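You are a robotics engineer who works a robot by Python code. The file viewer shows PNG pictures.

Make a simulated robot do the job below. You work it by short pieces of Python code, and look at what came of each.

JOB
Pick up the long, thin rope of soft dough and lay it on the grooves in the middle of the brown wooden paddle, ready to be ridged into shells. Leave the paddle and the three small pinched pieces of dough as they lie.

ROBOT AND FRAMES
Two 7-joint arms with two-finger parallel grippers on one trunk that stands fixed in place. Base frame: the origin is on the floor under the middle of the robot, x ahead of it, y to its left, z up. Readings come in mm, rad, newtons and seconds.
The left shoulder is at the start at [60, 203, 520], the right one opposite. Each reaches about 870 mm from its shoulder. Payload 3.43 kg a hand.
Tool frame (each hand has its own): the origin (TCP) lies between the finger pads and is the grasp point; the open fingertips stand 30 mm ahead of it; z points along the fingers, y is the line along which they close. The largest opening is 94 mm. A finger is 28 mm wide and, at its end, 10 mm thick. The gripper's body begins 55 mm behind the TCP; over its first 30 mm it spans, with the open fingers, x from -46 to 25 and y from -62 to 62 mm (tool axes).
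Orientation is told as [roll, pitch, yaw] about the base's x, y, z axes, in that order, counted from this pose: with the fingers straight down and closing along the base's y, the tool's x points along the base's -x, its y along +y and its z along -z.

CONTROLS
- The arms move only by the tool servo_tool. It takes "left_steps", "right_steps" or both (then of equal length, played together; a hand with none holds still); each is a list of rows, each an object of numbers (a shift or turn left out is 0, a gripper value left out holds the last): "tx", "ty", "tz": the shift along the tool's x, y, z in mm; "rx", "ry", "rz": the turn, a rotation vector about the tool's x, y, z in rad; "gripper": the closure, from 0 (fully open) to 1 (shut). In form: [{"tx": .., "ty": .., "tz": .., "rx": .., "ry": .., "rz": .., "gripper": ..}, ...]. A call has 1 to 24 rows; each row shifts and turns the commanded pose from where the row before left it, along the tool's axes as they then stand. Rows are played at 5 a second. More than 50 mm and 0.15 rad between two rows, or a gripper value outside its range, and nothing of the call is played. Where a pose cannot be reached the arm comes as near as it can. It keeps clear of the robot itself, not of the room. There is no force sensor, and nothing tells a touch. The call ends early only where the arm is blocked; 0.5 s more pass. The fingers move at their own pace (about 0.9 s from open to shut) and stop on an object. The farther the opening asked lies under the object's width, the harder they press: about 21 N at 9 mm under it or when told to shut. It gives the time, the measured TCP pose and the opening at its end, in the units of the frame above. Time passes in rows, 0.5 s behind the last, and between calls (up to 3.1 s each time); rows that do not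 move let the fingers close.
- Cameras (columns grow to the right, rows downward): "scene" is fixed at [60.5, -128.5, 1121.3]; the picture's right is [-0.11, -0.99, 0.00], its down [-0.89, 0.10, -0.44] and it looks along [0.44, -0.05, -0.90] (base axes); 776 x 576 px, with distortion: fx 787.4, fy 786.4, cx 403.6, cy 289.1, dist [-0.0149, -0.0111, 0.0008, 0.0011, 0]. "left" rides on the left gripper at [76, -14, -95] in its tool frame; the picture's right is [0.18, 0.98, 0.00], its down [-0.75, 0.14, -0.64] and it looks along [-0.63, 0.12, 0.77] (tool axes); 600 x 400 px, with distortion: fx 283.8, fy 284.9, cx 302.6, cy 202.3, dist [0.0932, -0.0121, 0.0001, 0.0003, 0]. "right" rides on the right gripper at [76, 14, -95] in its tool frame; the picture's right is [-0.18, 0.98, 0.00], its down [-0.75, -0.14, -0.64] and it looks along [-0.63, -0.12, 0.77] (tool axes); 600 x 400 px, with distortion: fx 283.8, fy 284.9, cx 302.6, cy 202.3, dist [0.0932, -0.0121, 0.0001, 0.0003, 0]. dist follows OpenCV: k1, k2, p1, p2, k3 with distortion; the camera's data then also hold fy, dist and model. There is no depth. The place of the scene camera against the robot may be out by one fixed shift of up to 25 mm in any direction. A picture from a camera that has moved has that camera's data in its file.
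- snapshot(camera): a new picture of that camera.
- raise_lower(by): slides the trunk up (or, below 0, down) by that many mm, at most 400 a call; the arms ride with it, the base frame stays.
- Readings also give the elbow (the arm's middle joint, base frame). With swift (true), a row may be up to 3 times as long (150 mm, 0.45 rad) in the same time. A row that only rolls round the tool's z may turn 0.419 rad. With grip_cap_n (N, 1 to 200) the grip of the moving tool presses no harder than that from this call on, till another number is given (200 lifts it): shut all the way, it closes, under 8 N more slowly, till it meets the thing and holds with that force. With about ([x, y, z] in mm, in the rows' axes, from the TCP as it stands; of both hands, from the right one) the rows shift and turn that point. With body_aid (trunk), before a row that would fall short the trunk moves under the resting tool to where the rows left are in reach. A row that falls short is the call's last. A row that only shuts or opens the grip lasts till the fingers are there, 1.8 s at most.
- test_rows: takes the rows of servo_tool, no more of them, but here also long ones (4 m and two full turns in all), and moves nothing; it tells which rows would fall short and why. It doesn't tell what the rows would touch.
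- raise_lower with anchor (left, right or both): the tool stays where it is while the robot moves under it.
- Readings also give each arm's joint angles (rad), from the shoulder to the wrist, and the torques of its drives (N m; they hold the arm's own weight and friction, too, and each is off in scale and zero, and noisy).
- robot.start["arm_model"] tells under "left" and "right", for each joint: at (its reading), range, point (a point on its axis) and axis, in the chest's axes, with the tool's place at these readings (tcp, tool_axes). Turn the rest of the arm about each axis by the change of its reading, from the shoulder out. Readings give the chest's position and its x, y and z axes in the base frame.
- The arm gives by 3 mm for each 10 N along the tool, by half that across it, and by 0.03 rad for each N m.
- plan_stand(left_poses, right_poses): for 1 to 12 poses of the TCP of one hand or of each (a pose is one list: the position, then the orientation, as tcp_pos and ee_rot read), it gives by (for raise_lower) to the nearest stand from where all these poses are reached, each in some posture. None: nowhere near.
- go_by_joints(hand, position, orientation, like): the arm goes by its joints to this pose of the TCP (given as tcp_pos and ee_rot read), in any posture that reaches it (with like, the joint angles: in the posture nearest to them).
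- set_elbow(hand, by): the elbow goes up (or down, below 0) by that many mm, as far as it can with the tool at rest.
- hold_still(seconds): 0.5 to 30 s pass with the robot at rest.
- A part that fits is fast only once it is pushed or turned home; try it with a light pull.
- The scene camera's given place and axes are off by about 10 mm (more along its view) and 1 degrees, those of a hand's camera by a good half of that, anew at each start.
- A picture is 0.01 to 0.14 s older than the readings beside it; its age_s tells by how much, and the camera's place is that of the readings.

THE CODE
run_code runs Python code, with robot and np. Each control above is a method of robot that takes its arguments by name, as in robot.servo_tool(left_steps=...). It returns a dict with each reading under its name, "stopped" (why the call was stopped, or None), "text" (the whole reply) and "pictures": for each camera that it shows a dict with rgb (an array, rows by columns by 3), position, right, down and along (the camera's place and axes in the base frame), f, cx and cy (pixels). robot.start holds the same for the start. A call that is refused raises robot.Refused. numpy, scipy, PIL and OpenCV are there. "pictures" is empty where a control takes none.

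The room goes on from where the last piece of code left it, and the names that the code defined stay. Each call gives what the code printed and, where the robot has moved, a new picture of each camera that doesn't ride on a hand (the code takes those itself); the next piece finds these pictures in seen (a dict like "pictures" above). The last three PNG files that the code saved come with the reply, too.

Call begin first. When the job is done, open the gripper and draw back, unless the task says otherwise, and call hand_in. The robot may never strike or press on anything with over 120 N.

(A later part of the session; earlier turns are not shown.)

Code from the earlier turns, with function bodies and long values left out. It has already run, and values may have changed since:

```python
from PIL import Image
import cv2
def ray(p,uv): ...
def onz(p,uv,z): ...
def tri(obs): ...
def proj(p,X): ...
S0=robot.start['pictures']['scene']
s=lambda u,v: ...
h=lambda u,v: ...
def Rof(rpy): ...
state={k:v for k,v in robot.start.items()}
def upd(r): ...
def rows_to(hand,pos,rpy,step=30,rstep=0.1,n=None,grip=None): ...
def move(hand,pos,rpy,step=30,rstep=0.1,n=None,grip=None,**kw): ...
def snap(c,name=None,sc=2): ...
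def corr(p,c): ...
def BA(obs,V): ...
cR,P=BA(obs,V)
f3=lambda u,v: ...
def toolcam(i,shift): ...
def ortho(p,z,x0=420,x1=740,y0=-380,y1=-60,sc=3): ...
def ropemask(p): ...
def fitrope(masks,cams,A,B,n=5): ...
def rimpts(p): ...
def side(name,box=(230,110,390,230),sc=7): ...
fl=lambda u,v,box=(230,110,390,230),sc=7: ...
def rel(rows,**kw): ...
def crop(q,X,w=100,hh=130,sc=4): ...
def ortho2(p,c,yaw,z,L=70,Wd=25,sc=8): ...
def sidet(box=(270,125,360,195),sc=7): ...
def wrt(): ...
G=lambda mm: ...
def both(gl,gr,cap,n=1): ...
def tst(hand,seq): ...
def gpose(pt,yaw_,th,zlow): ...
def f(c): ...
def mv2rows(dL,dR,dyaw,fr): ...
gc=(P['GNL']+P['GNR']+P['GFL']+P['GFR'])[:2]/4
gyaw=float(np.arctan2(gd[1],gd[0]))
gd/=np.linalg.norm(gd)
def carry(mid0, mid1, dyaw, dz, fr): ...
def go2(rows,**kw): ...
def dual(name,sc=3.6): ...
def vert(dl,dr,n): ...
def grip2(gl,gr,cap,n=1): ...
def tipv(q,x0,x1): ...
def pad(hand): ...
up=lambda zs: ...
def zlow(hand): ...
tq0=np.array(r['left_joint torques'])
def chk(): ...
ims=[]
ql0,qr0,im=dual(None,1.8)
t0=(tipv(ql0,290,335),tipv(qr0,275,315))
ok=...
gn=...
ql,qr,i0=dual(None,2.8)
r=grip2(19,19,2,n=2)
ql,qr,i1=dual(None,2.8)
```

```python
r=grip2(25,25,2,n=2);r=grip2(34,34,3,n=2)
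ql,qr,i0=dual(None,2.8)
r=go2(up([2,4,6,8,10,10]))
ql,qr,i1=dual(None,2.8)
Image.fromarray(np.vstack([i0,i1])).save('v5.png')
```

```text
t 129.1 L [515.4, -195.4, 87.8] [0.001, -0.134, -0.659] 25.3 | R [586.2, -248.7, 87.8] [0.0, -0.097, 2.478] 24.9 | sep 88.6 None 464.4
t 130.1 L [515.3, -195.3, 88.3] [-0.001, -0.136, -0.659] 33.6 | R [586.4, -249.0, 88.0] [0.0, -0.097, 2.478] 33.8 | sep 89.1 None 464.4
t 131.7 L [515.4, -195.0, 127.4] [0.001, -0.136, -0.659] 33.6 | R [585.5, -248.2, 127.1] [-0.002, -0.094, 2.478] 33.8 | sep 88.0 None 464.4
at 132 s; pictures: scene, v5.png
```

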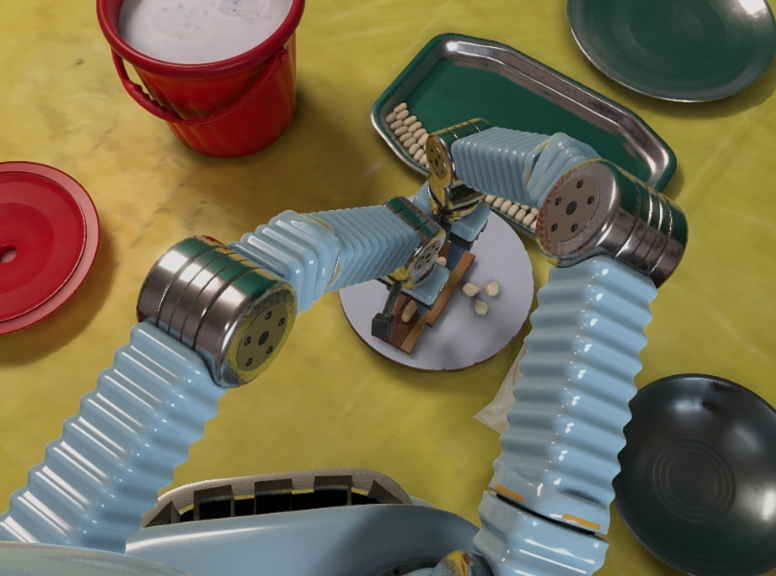

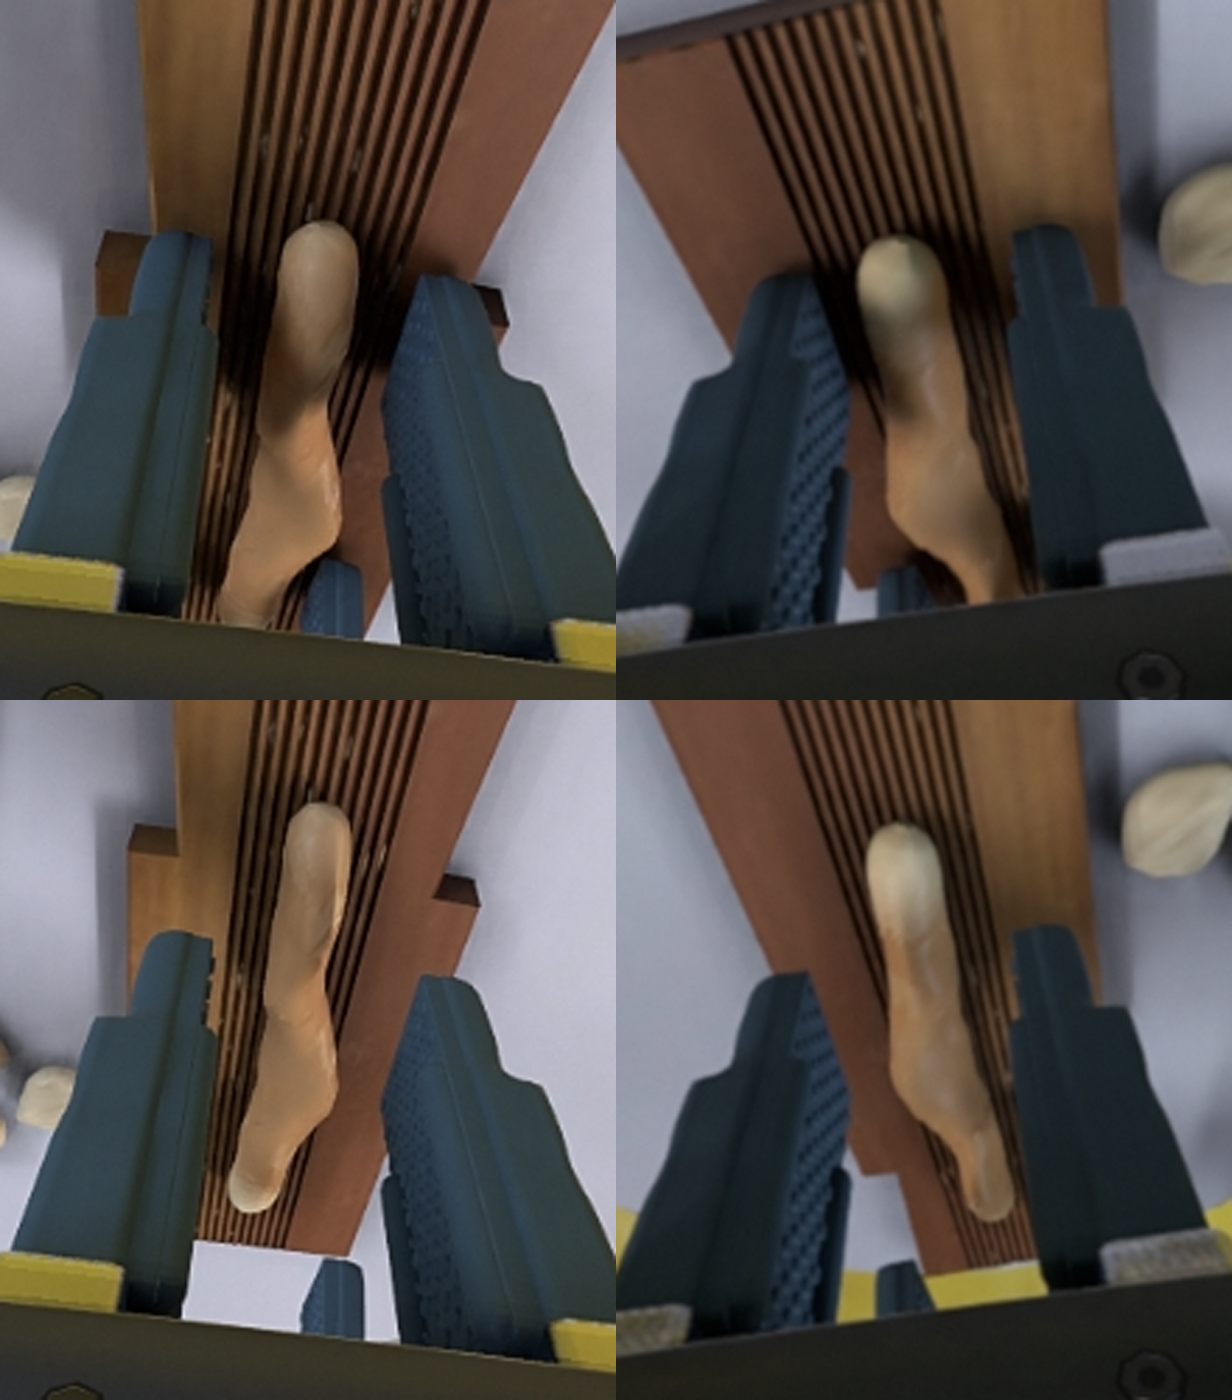

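```python
r=move('left',[450,-40,190],[0,-0.5,-1.0],grip=0.0,step=25)
r=upd(robot.servo_tool(right_steps=[{'gripper':0.0},{}],grip_cap_n=200))
r=move('right',[560,-240,170],[0,0,2.5],step=20)
Q1=snap('right');Ls1=snap('left')
robot.hold_still(seconds=8)
Q2=snap('right');Ls2=snap('left')
r=move('right',[600,-255,175],[0,0,2.5],step=20);Q3=snap('right')
Image.fromarray(np.vstack([ortho2(corr(Q3,cR),gc,gyaw,56,L=100,Wd=40,sc=6),ortho2(corr(Q3,cR),gc,gyaw,64,L=100,Wd=40,sc=6)])).save('w1.png')
Image.fromarray(np.hstack([cv2.resize(q['rgb'][20:260,150:450][::-1,::-1],None,fx=3,fy=3,interpolation=cv2.INTER_CUBIC) for q in (Ls1,Ls2)])).save('w2.png')
Image.fromarray(cv2.resize(Q3['rgb'],None,fx=2,fy=2,interpolation=cv2.INTER_CUBIC)).save('w3.png')
```

```text
left [450.3, -40.7, 190.9] [-0.003, -0.497, -0.994] 93.8 None
right [561.8, -239.9, 169.8] [0.001, -0.004, 2.498] 94.0 None
right [600.0, -254.2, 175.8] [0.001, -0.001, 2.499] 94.0 None
at 146 s; pictures: scene, w1.png, w2.png, w3.png
```

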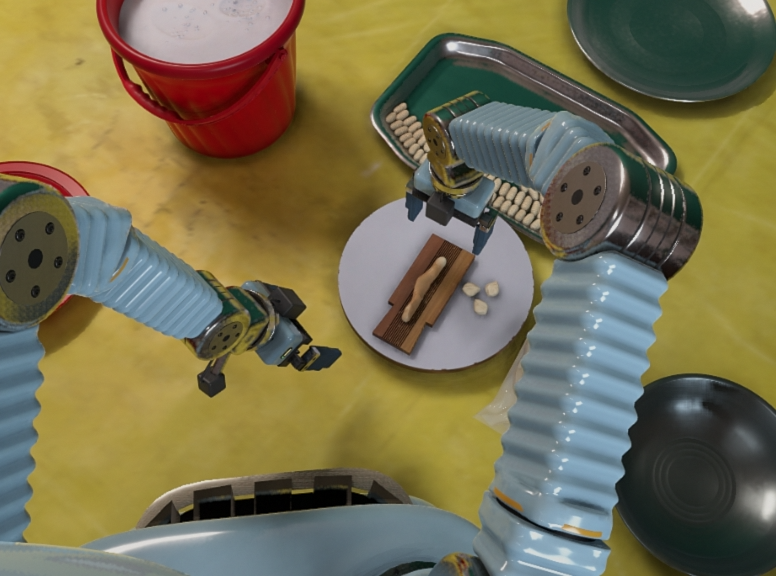

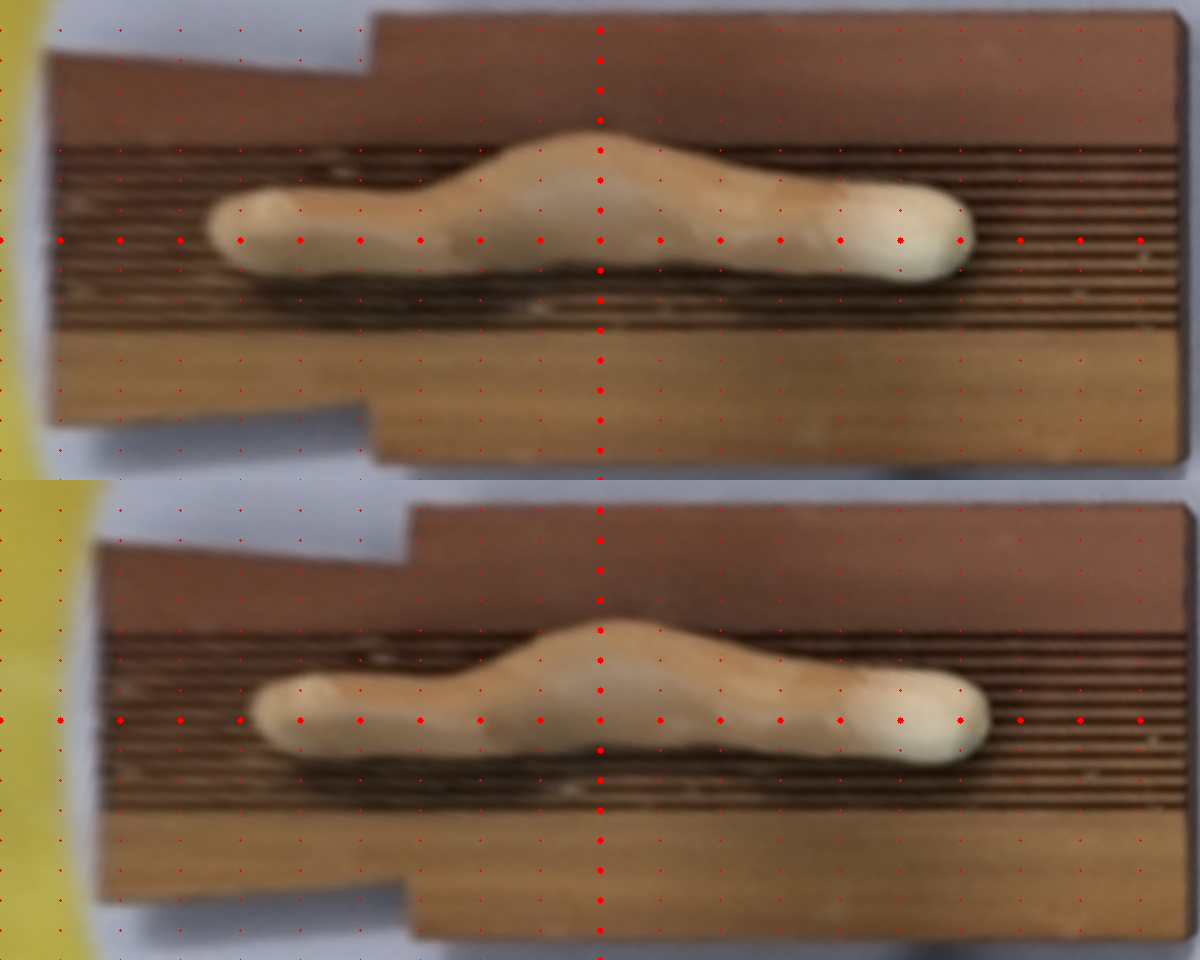

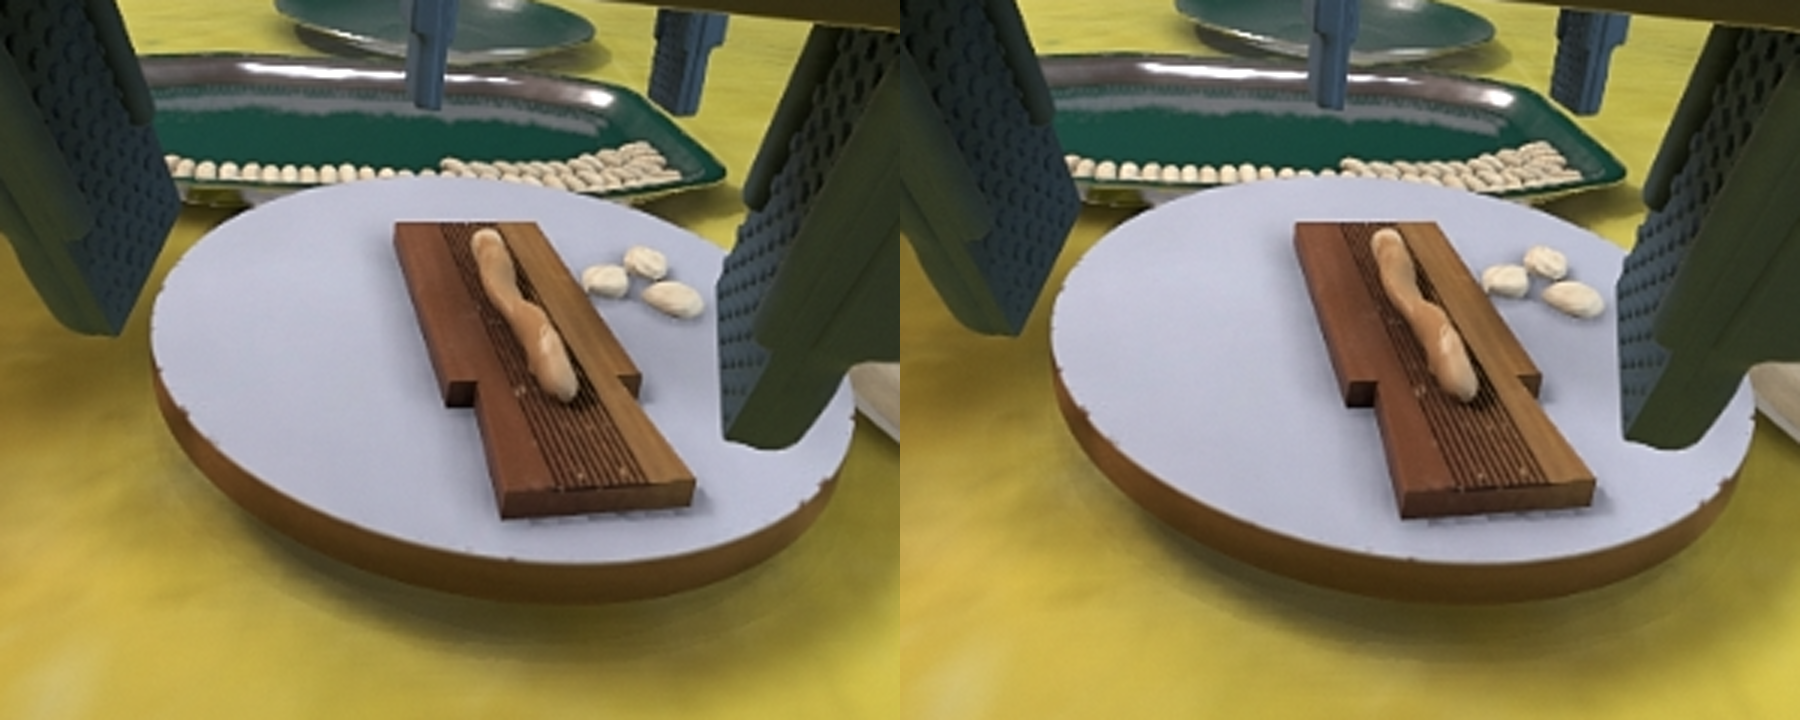

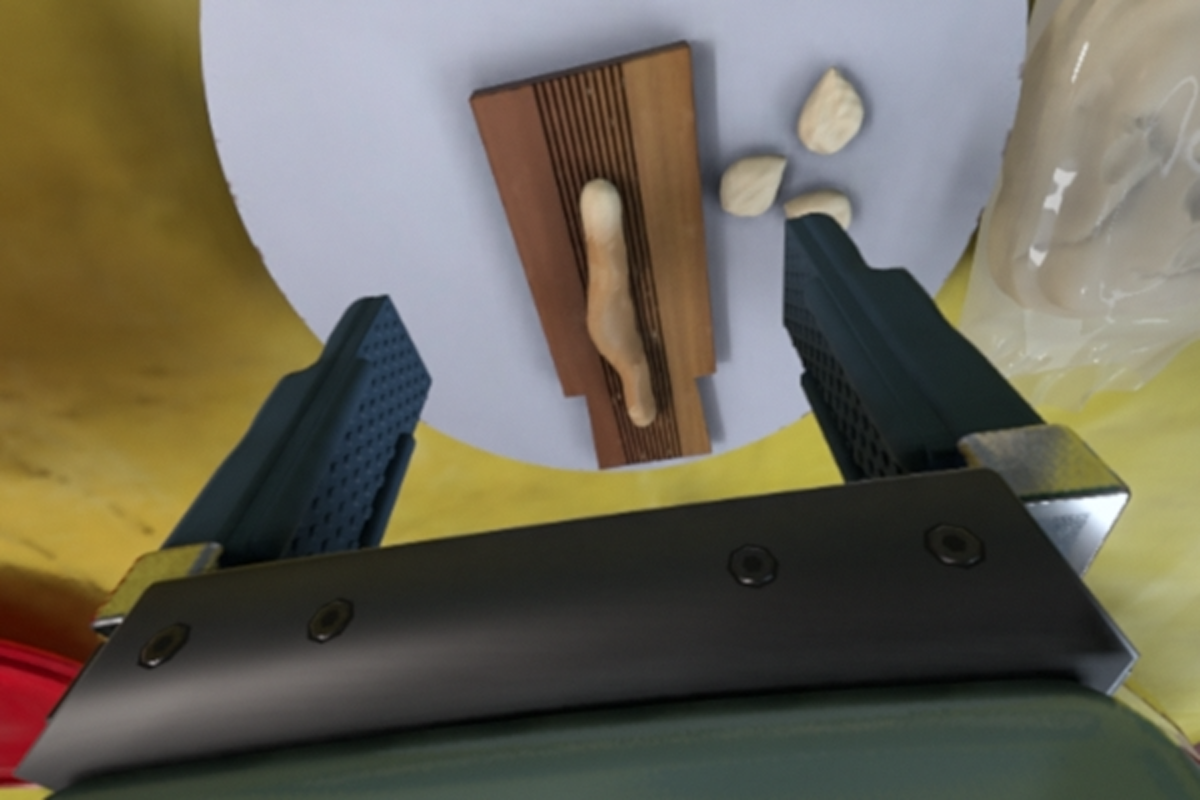

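```python
move('left',[440,60,270],[0,-0.2,-0.5],step=30)
move('right',[560,-300,270],[0,0,2.0],step=30)
move('right',[470,-400,280],[0,0,0.6],step=30,rstep=0.14)
robot.hold_still(seconds=3)
S1=snap('scene')
Image.fromarray(np.hstack([cv2.resize(q['rgb'][180:385,325:550],None,fx=4,fy=4,interpolation=cv2.INTER_CUBIC) for q in (S0,S1)])).save('x1.png')
```

```text
left [440.1, 60.1, 269.9] [-0.003, -0.2, -0.5] 93.8 None
right [558.4, -300.7, 271.7] [0.0, 0.004, 2.004] 94.0 None
right [471.0, -401.8, 278.2] [0.003, -0.003, 0.596] 94.0 None
at 155 s; pictures: scene, x1.png
```

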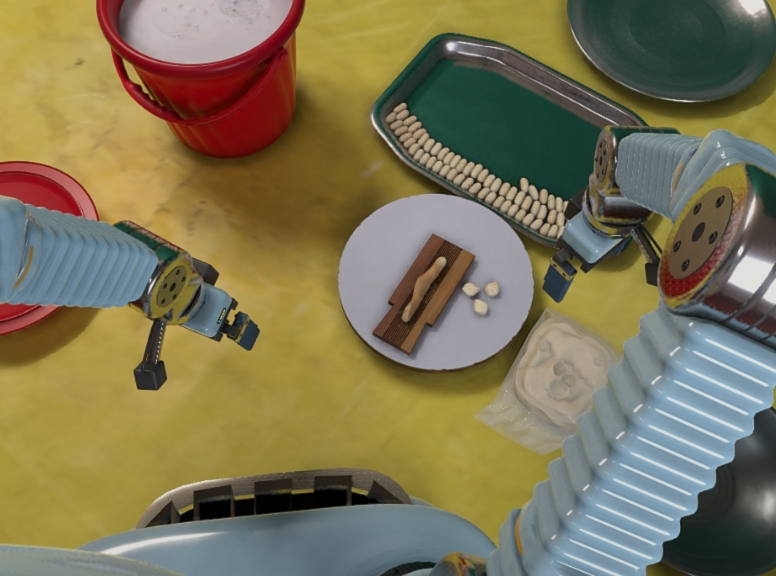

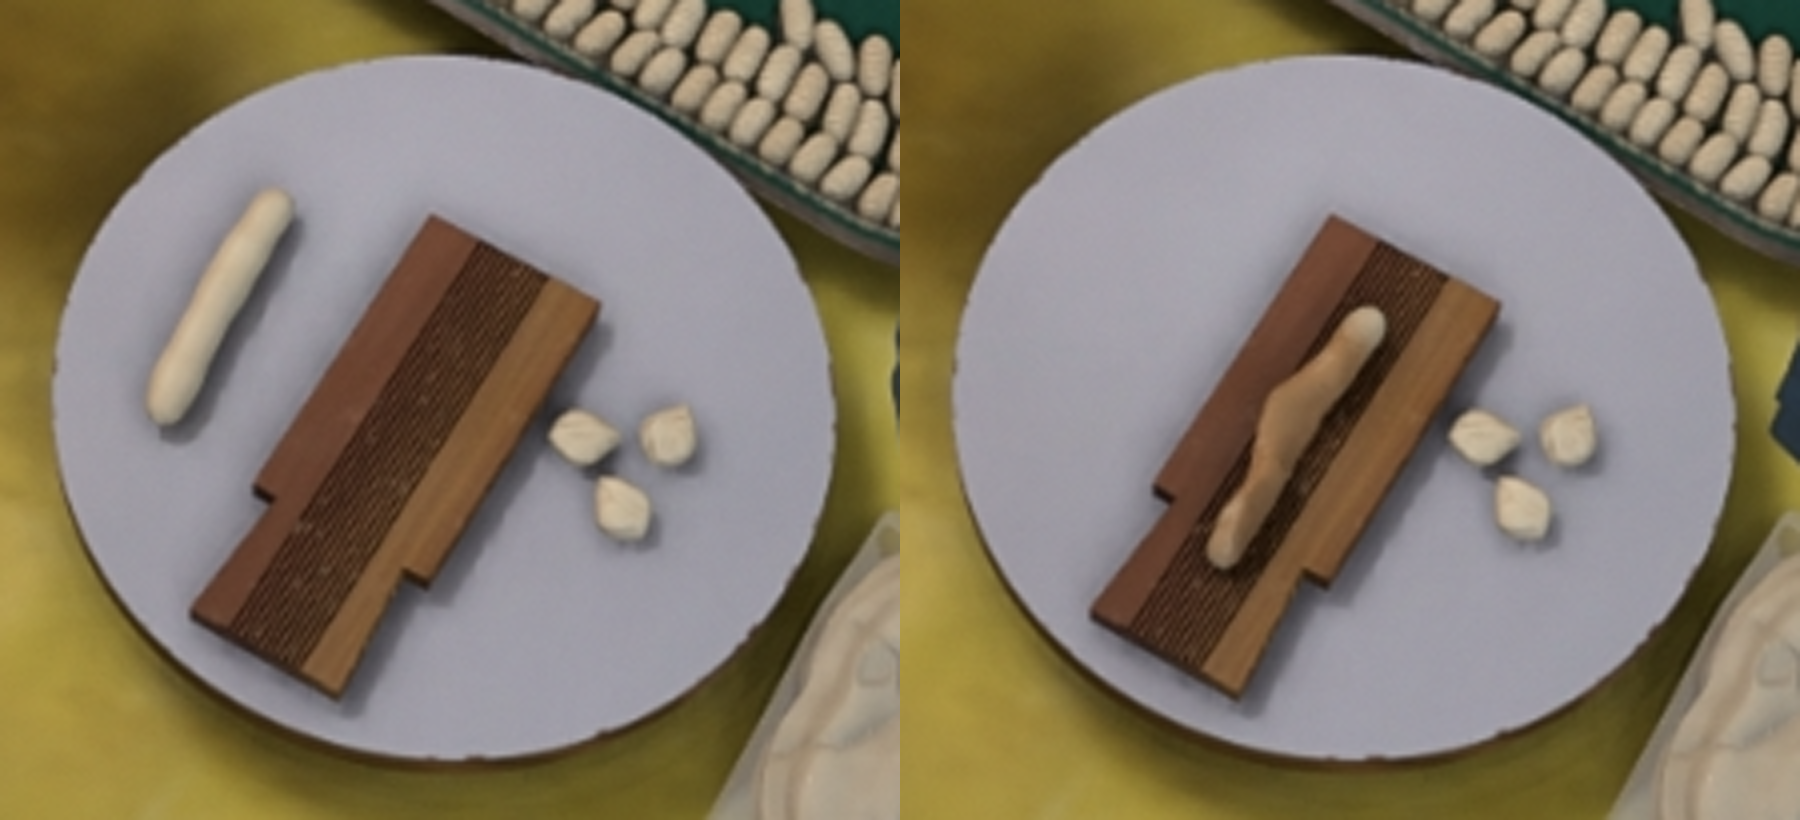

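Request:
hand_in()

```text
Handed in.
```

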